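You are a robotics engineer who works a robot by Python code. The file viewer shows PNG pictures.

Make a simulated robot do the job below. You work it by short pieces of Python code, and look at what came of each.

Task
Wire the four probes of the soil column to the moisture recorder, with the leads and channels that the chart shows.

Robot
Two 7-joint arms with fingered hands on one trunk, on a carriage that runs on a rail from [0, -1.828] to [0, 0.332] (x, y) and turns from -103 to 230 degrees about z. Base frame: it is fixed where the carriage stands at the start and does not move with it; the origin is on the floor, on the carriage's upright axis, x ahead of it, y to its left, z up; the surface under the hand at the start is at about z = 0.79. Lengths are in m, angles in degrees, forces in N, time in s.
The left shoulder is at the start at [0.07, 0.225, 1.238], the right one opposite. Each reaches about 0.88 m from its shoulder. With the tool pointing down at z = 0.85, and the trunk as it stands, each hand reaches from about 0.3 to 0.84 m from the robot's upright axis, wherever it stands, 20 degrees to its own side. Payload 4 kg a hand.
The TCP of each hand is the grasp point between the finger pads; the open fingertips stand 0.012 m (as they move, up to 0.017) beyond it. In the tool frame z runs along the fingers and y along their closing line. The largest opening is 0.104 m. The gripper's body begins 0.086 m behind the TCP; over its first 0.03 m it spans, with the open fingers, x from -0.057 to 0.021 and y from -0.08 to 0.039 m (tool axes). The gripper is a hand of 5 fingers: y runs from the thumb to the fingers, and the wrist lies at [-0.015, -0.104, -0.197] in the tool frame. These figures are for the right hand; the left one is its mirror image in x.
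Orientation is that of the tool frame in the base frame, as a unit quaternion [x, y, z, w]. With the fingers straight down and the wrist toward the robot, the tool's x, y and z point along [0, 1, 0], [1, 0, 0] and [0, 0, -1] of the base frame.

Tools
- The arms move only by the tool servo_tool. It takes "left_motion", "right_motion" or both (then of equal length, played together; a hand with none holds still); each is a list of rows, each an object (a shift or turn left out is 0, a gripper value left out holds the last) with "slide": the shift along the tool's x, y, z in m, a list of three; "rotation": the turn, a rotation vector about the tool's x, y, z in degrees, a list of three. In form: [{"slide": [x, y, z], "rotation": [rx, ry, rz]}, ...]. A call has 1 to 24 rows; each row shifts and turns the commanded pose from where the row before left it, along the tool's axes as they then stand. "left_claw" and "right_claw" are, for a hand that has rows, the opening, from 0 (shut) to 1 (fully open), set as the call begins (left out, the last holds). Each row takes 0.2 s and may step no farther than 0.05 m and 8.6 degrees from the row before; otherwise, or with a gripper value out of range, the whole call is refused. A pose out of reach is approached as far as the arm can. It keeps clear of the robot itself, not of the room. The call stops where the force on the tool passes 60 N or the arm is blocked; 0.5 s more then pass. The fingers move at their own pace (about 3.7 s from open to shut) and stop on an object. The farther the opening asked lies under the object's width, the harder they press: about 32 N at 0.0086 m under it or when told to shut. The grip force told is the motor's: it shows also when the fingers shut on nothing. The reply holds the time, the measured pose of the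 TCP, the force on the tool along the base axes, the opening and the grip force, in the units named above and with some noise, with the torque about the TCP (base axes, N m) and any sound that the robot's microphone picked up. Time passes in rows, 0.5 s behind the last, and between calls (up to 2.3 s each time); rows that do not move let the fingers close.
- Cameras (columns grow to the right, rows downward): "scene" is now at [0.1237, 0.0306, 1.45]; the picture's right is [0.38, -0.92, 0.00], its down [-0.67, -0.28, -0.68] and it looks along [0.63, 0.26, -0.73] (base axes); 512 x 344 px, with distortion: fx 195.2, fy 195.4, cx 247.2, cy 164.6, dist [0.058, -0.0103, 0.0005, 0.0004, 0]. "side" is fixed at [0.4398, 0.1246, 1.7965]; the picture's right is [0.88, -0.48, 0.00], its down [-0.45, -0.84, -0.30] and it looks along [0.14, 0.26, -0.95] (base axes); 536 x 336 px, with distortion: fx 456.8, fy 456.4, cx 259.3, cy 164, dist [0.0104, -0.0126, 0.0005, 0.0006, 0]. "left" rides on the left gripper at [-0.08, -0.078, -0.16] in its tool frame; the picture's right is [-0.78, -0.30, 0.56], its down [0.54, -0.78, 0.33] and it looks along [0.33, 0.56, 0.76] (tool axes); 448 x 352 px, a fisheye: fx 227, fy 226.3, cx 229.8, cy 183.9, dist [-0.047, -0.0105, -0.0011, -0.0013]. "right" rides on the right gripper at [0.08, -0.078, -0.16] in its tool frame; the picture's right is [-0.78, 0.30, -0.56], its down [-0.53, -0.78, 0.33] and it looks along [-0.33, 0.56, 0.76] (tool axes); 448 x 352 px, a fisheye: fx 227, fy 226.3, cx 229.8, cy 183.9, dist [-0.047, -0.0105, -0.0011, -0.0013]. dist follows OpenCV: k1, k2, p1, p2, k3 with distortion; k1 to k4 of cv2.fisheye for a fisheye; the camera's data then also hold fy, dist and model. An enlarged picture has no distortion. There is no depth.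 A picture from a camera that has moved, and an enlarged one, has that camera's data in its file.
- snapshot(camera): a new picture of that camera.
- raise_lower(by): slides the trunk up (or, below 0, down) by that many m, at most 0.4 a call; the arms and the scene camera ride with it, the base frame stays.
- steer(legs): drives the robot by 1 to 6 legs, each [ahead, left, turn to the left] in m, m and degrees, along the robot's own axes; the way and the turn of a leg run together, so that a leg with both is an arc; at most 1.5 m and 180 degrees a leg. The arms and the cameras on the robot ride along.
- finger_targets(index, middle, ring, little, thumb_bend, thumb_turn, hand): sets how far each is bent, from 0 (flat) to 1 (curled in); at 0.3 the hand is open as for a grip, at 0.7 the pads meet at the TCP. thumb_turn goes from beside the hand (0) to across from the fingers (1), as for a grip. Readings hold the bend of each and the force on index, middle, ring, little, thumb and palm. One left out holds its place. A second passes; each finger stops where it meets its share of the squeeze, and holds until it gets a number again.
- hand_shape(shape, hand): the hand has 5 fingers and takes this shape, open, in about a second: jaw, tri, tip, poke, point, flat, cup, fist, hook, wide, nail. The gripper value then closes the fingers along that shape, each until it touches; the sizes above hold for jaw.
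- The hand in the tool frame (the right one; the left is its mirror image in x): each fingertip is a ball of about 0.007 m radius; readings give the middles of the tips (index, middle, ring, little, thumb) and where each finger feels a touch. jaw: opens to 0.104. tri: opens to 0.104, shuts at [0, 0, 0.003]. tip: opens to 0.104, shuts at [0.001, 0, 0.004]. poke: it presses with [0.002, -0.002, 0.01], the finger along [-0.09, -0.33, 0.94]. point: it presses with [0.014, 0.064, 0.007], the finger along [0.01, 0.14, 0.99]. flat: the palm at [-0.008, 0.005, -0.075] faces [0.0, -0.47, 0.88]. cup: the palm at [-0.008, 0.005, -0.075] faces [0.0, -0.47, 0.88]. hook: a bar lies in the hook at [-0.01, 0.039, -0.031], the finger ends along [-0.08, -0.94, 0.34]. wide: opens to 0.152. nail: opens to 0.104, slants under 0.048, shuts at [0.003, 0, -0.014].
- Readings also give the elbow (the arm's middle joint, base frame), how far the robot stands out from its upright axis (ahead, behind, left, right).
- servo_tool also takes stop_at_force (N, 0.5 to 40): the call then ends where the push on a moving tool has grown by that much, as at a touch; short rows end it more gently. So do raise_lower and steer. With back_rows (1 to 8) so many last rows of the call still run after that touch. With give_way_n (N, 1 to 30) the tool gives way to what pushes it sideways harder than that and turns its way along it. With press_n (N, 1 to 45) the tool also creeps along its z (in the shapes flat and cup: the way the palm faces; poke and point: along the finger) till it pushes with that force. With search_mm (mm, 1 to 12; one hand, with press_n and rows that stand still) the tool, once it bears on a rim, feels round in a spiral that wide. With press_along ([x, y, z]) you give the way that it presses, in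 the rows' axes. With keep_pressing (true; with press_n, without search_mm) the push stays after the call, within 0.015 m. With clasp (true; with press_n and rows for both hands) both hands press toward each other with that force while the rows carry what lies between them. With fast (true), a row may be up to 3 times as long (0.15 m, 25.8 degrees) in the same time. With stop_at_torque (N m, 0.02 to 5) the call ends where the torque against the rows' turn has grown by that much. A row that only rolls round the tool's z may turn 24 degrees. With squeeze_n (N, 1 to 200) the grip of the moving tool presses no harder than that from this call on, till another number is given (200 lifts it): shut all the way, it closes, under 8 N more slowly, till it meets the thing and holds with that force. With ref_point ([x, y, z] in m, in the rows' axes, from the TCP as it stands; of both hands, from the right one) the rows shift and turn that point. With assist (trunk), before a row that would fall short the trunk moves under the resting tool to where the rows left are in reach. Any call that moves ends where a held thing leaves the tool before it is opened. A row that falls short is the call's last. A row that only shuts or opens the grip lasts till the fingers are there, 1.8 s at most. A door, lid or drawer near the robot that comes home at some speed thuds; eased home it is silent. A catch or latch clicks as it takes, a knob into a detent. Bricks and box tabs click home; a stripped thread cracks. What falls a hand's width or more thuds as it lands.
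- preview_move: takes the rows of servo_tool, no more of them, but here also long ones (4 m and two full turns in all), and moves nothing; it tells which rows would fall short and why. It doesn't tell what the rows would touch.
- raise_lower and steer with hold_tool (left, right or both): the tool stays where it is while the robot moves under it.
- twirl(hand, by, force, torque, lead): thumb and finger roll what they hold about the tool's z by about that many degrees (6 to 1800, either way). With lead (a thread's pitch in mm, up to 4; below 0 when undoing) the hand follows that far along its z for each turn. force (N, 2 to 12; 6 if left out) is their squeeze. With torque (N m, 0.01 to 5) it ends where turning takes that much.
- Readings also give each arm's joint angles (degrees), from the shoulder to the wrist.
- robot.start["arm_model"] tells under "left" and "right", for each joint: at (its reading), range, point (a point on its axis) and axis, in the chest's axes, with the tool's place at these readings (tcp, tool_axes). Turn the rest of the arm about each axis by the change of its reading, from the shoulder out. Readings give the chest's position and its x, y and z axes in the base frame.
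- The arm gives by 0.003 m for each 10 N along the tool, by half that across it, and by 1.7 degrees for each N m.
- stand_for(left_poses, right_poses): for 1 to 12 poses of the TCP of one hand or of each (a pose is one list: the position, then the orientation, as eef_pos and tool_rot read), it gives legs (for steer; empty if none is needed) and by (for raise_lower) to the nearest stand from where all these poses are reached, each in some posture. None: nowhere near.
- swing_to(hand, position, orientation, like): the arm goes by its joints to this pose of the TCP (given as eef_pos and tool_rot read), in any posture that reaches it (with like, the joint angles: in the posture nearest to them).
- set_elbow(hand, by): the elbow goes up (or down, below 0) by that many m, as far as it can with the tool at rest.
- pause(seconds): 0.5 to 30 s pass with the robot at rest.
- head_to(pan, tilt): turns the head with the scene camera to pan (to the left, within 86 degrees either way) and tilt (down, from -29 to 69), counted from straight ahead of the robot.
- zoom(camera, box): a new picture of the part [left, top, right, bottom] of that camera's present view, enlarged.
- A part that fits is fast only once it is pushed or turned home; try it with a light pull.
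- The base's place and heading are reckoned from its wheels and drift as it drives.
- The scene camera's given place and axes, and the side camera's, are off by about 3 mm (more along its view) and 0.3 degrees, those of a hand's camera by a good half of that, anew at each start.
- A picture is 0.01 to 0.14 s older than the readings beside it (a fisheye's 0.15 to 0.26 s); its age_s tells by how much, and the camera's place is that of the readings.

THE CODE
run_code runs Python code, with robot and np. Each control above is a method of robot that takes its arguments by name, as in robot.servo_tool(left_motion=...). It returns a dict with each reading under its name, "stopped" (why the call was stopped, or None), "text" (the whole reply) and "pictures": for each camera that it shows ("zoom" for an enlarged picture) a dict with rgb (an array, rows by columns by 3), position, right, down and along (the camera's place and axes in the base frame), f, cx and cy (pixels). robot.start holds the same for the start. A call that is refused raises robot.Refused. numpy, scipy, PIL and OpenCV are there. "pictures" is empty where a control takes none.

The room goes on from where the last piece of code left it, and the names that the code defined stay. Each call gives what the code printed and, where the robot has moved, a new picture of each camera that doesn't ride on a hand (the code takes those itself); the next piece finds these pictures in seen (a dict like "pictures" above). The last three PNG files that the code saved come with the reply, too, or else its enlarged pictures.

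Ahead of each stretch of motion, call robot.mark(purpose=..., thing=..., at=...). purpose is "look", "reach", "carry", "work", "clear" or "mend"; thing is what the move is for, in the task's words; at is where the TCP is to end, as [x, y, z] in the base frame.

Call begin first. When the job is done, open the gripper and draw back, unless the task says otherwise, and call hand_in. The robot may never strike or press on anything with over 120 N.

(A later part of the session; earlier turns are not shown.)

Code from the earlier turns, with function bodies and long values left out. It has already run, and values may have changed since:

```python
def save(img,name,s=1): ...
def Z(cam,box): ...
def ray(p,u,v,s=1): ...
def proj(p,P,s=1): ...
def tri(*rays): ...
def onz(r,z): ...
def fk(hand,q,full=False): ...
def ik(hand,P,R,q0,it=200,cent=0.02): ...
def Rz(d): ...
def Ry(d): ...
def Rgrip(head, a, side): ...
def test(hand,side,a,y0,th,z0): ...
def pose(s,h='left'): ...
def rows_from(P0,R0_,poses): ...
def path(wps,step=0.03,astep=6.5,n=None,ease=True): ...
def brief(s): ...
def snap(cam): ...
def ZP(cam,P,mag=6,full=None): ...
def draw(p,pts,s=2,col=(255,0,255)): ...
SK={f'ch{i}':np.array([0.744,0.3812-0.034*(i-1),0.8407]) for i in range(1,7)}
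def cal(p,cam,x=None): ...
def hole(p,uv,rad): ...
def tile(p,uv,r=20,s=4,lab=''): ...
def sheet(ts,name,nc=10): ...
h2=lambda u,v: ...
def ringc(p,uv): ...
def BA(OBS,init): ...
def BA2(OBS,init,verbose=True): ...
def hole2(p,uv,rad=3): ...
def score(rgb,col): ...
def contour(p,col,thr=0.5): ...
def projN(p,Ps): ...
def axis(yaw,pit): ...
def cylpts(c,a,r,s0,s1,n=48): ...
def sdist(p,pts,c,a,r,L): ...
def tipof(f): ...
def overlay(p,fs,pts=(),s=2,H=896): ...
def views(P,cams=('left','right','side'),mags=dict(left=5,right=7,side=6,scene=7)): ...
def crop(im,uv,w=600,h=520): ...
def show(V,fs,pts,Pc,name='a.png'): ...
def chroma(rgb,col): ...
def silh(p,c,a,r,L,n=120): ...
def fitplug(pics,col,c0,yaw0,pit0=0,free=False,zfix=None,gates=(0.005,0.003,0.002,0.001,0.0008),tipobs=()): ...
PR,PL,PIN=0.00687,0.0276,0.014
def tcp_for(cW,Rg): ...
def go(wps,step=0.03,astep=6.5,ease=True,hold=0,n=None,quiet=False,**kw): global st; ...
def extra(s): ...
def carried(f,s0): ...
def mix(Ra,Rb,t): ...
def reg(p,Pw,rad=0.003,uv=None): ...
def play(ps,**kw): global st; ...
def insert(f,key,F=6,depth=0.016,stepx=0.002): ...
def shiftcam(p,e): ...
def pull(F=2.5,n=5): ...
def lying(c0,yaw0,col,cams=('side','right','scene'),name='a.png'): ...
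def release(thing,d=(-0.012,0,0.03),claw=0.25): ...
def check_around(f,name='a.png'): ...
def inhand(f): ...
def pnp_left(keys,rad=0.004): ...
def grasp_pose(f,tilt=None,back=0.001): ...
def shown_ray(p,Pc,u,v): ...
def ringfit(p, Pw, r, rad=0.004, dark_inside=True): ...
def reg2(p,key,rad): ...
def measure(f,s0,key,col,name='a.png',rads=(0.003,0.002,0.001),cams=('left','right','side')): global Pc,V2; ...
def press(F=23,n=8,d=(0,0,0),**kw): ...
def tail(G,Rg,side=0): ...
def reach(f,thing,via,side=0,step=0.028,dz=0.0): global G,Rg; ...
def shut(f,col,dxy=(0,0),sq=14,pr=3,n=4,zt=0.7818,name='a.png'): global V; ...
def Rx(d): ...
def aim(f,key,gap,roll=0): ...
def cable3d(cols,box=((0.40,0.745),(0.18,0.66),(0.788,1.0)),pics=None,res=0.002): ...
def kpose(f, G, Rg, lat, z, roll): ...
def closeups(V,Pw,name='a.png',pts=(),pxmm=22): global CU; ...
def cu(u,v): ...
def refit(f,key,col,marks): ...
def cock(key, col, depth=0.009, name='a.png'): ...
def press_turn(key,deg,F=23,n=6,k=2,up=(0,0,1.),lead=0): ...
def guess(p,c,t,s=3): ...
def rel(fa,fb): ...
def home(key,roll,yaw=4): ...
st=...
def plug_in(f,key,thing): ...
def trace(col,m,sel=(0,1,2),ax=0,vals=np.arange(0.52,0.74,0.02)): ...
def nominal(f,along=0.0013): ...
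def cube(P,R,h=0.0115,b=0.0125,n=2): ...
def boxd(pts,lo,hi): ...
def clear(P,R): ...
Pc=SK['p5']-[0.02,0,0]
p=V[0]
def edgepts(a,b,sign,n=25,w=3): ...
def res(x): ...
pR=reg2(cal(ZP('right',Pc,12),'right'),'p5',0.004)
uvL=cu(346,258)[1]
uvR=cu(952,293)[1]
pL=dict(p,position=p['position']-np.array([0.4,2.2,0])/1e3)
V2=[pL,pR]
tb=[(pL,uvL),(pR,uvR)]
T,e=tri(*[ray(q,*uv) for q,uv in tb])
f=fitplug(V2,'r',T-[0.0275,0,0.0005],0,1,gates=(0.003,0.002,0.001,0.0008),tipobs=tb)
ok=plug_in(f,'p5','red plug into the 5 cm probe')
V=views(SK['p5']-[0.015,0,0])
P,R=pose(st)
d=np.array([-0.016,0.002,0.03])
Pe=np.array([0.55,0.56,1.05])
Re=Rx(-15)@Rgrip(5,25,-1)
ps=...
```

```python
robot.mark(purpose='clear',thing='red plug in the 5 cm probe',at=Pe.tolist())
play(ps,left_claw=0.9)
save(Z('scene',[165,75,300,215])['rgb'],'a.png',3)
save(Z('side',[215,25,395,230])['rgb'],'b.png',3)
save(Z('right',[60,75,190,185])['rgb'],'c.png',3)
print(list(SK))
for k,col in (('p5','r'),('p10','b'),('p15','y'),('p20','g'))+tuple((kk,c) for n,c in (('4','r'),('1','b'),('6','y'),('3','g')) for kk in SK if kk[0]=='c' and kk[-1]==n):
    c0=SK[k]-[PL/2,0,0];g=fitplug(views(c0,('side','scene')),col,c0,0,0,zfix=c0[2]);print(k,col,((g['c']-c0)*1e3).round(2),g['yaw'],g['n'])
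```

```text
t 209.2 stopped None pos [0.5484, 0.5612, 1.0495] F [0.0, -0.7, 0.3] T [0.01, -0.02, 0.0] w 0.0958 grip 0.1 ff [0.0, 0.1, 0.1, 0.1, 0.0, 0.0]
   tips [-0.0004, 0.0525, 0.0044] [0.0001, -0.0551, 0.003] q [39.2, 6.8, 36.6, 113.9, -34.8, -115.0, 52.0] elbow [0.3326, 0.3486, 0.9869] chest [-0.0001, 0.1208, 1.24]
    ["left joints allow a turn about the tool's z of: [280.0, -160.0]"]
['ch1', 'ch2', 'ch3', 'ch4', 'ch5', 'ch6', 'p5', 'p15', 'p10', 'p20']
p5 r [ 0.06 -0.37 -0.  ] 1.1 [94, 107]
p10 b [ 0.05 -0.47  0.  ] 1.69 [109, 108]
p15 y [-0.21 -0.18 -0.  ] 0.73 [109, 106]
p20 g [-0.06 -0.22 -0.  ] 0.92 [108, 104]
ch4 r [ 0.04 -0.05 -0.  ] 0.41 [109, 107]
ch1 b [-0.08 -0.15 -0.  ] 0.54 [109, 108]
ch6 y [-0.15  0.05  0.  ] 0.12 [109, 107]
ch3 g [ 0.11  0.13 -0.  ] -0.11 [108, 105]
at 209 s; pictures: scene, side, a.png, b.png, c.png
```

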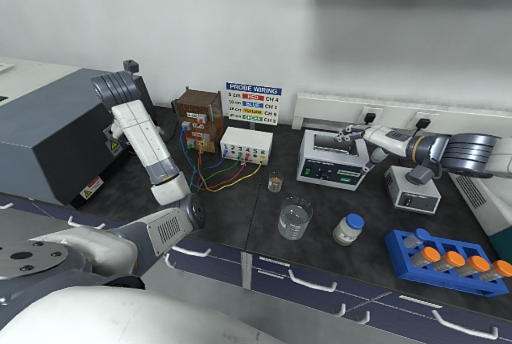

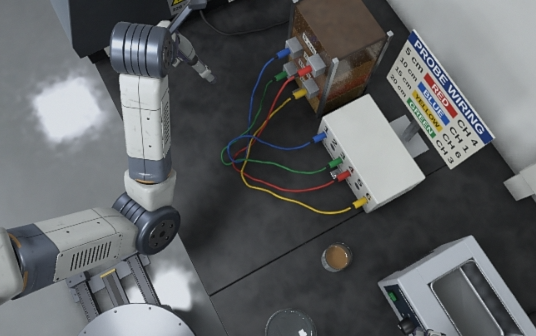

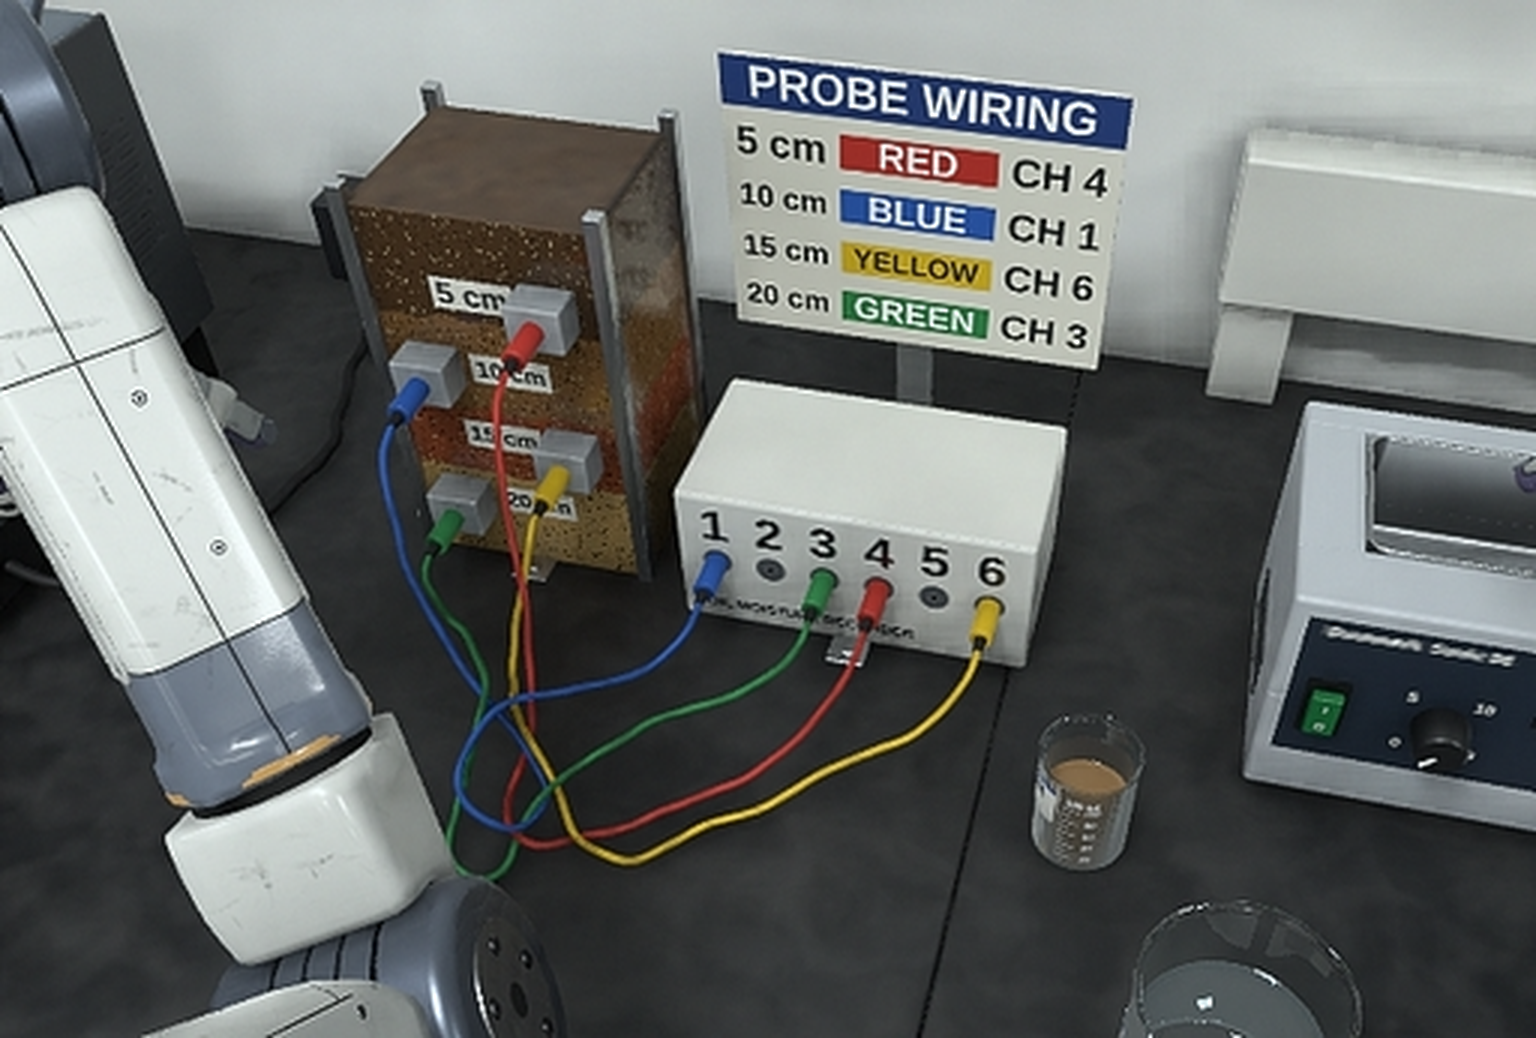

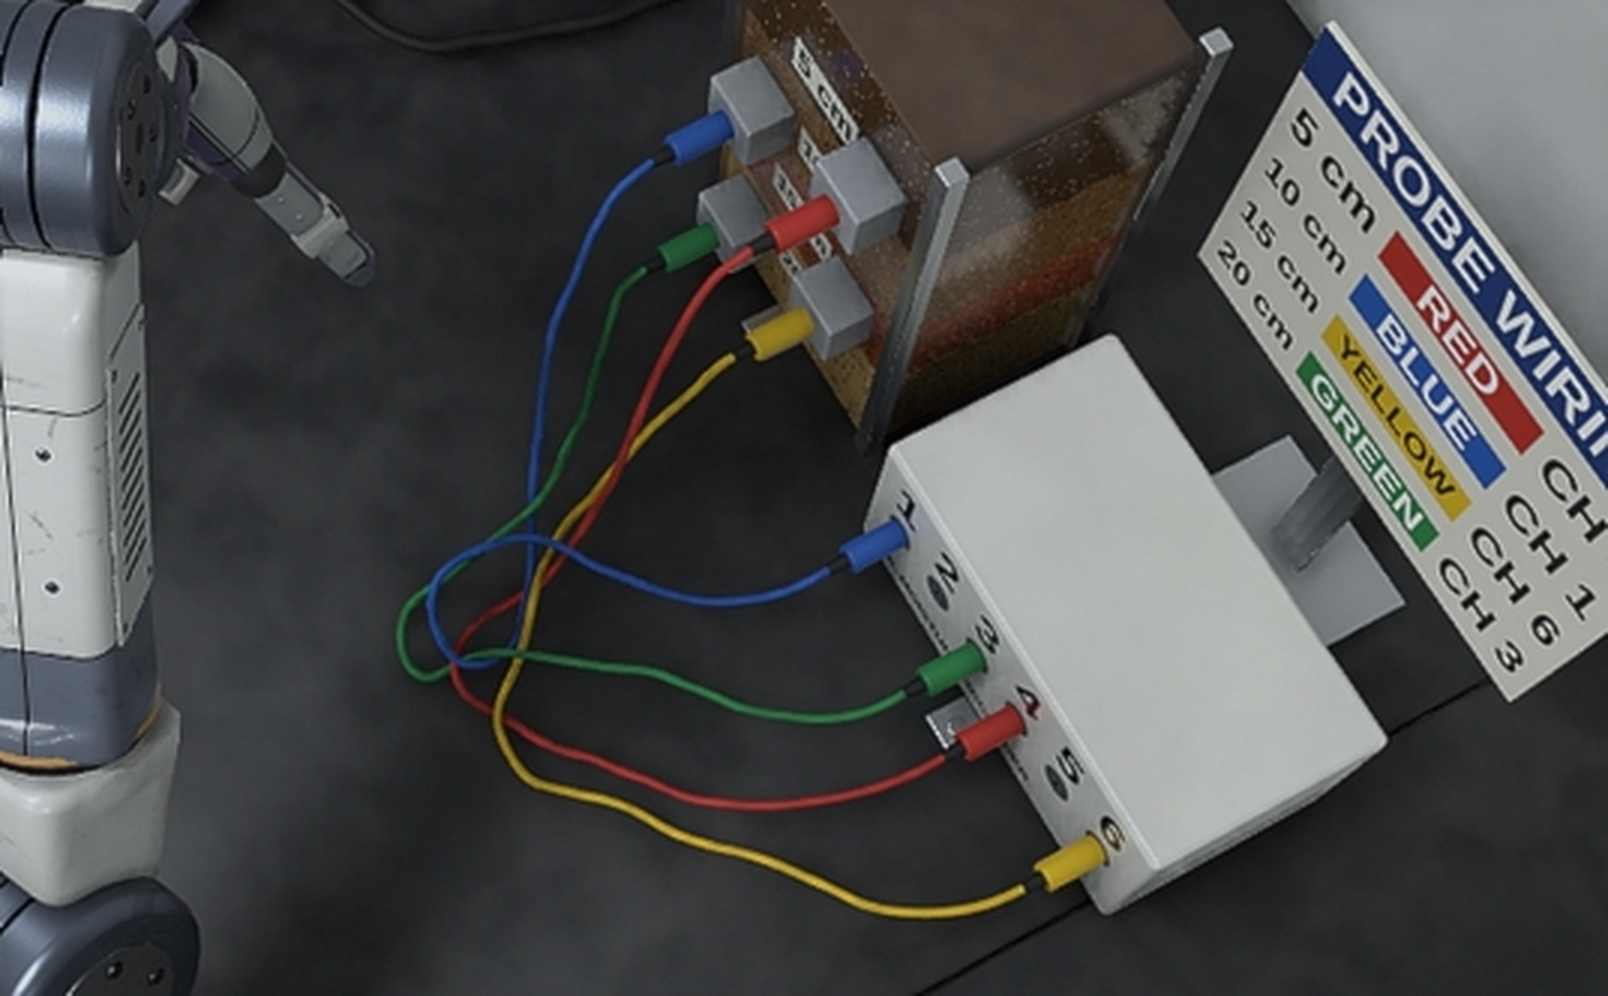

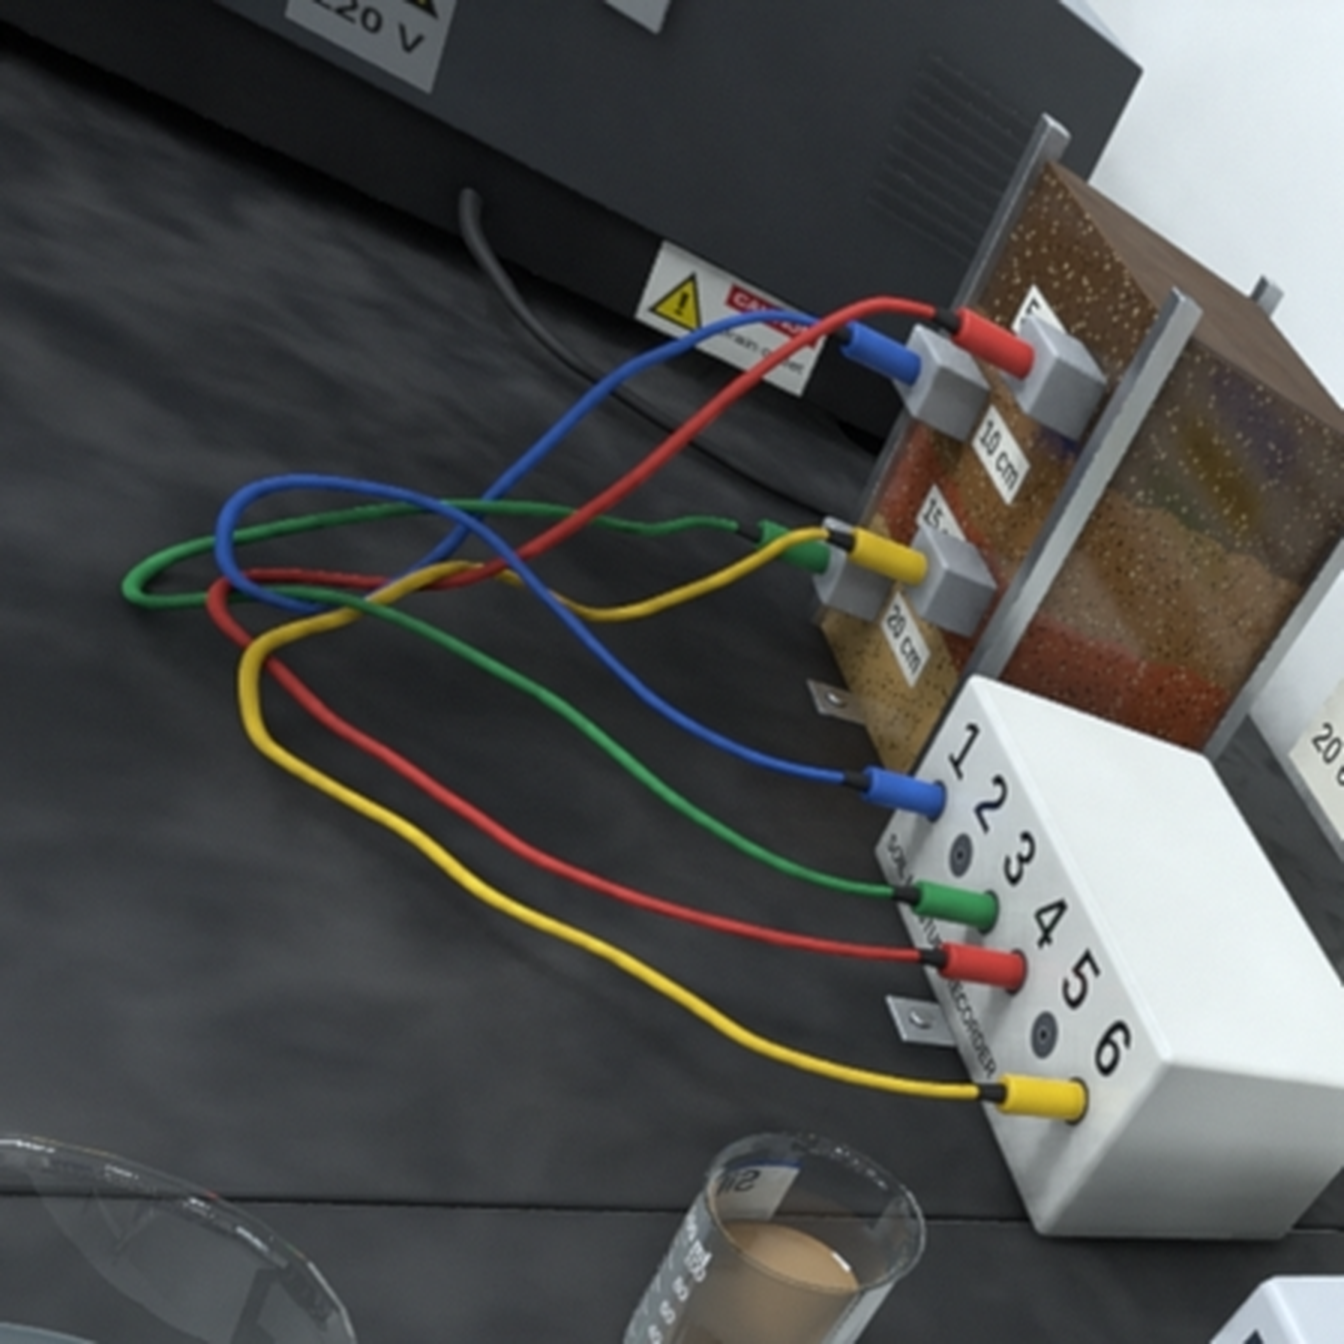

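```python
p0=robot.start['pictures']
save(np.vstack([p0['side']['rgb'],snap('side')['rgb']]),'a.png',2)
save(np.vstack([p0['scene']['rgb'],snap('scene')['rgb']]),'b.png',2)
```

```text
at 209 s; pictures: a.png, b.png
```

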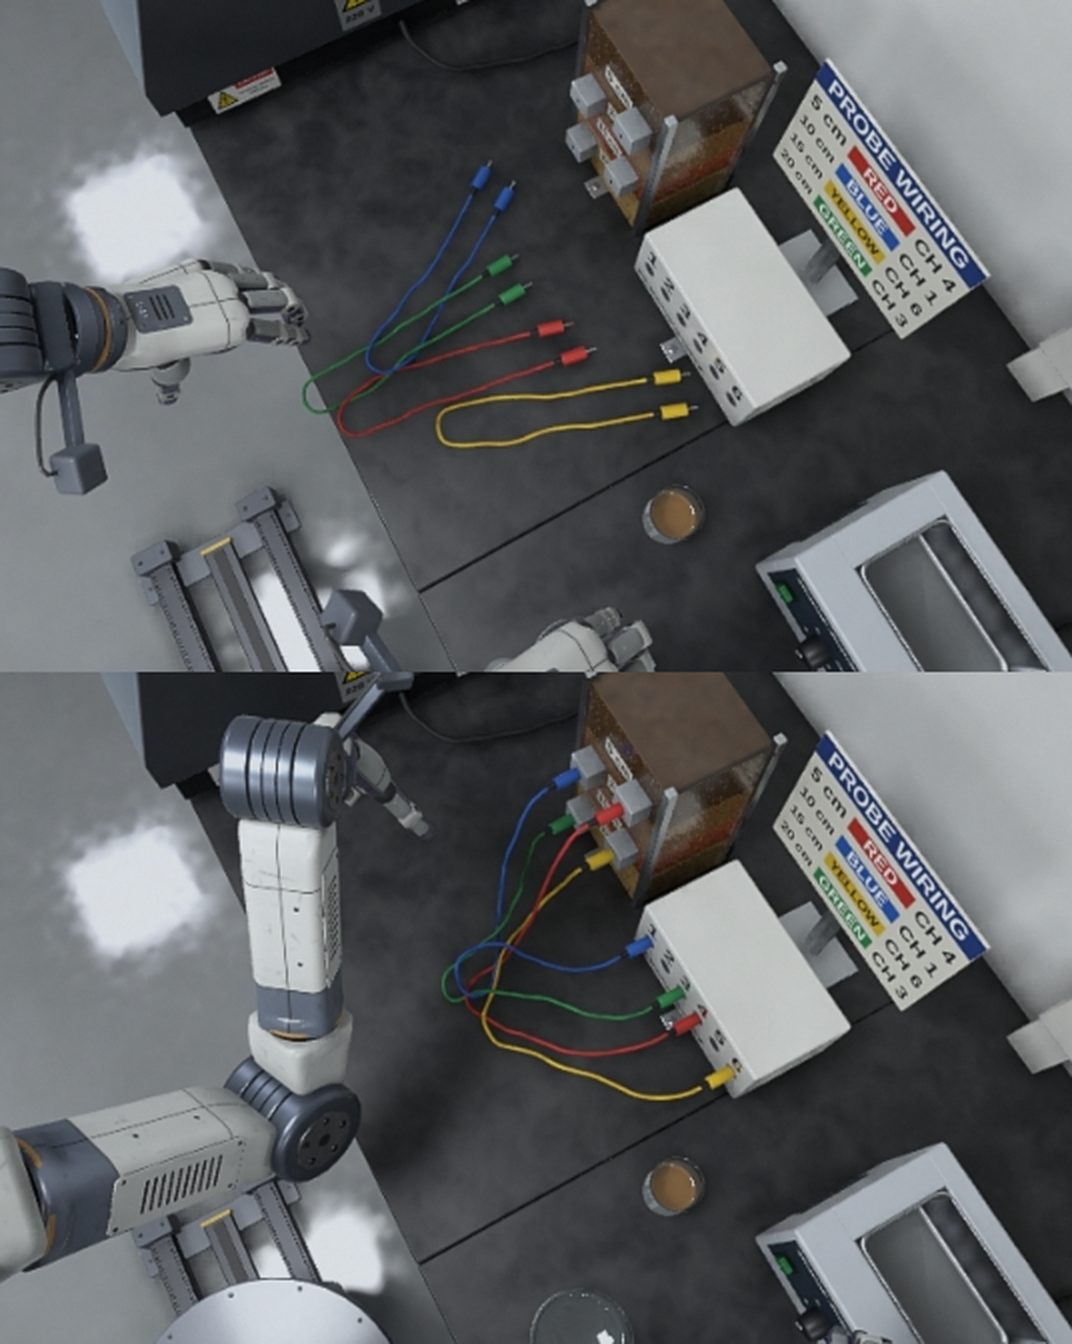

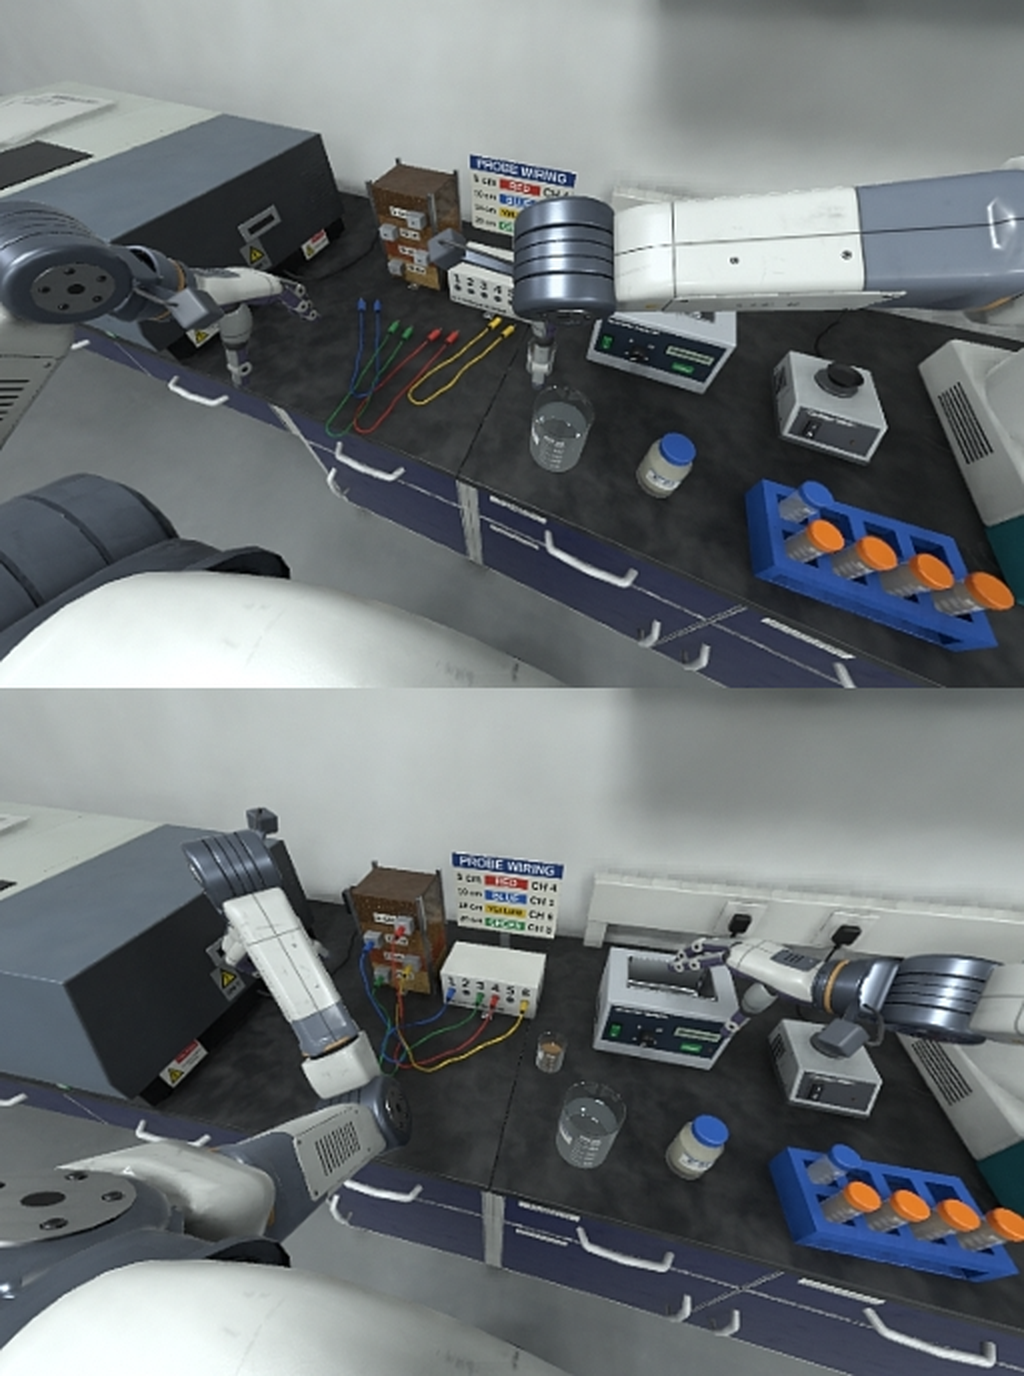

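Request:
hand_in()

```text
Handed in.
```

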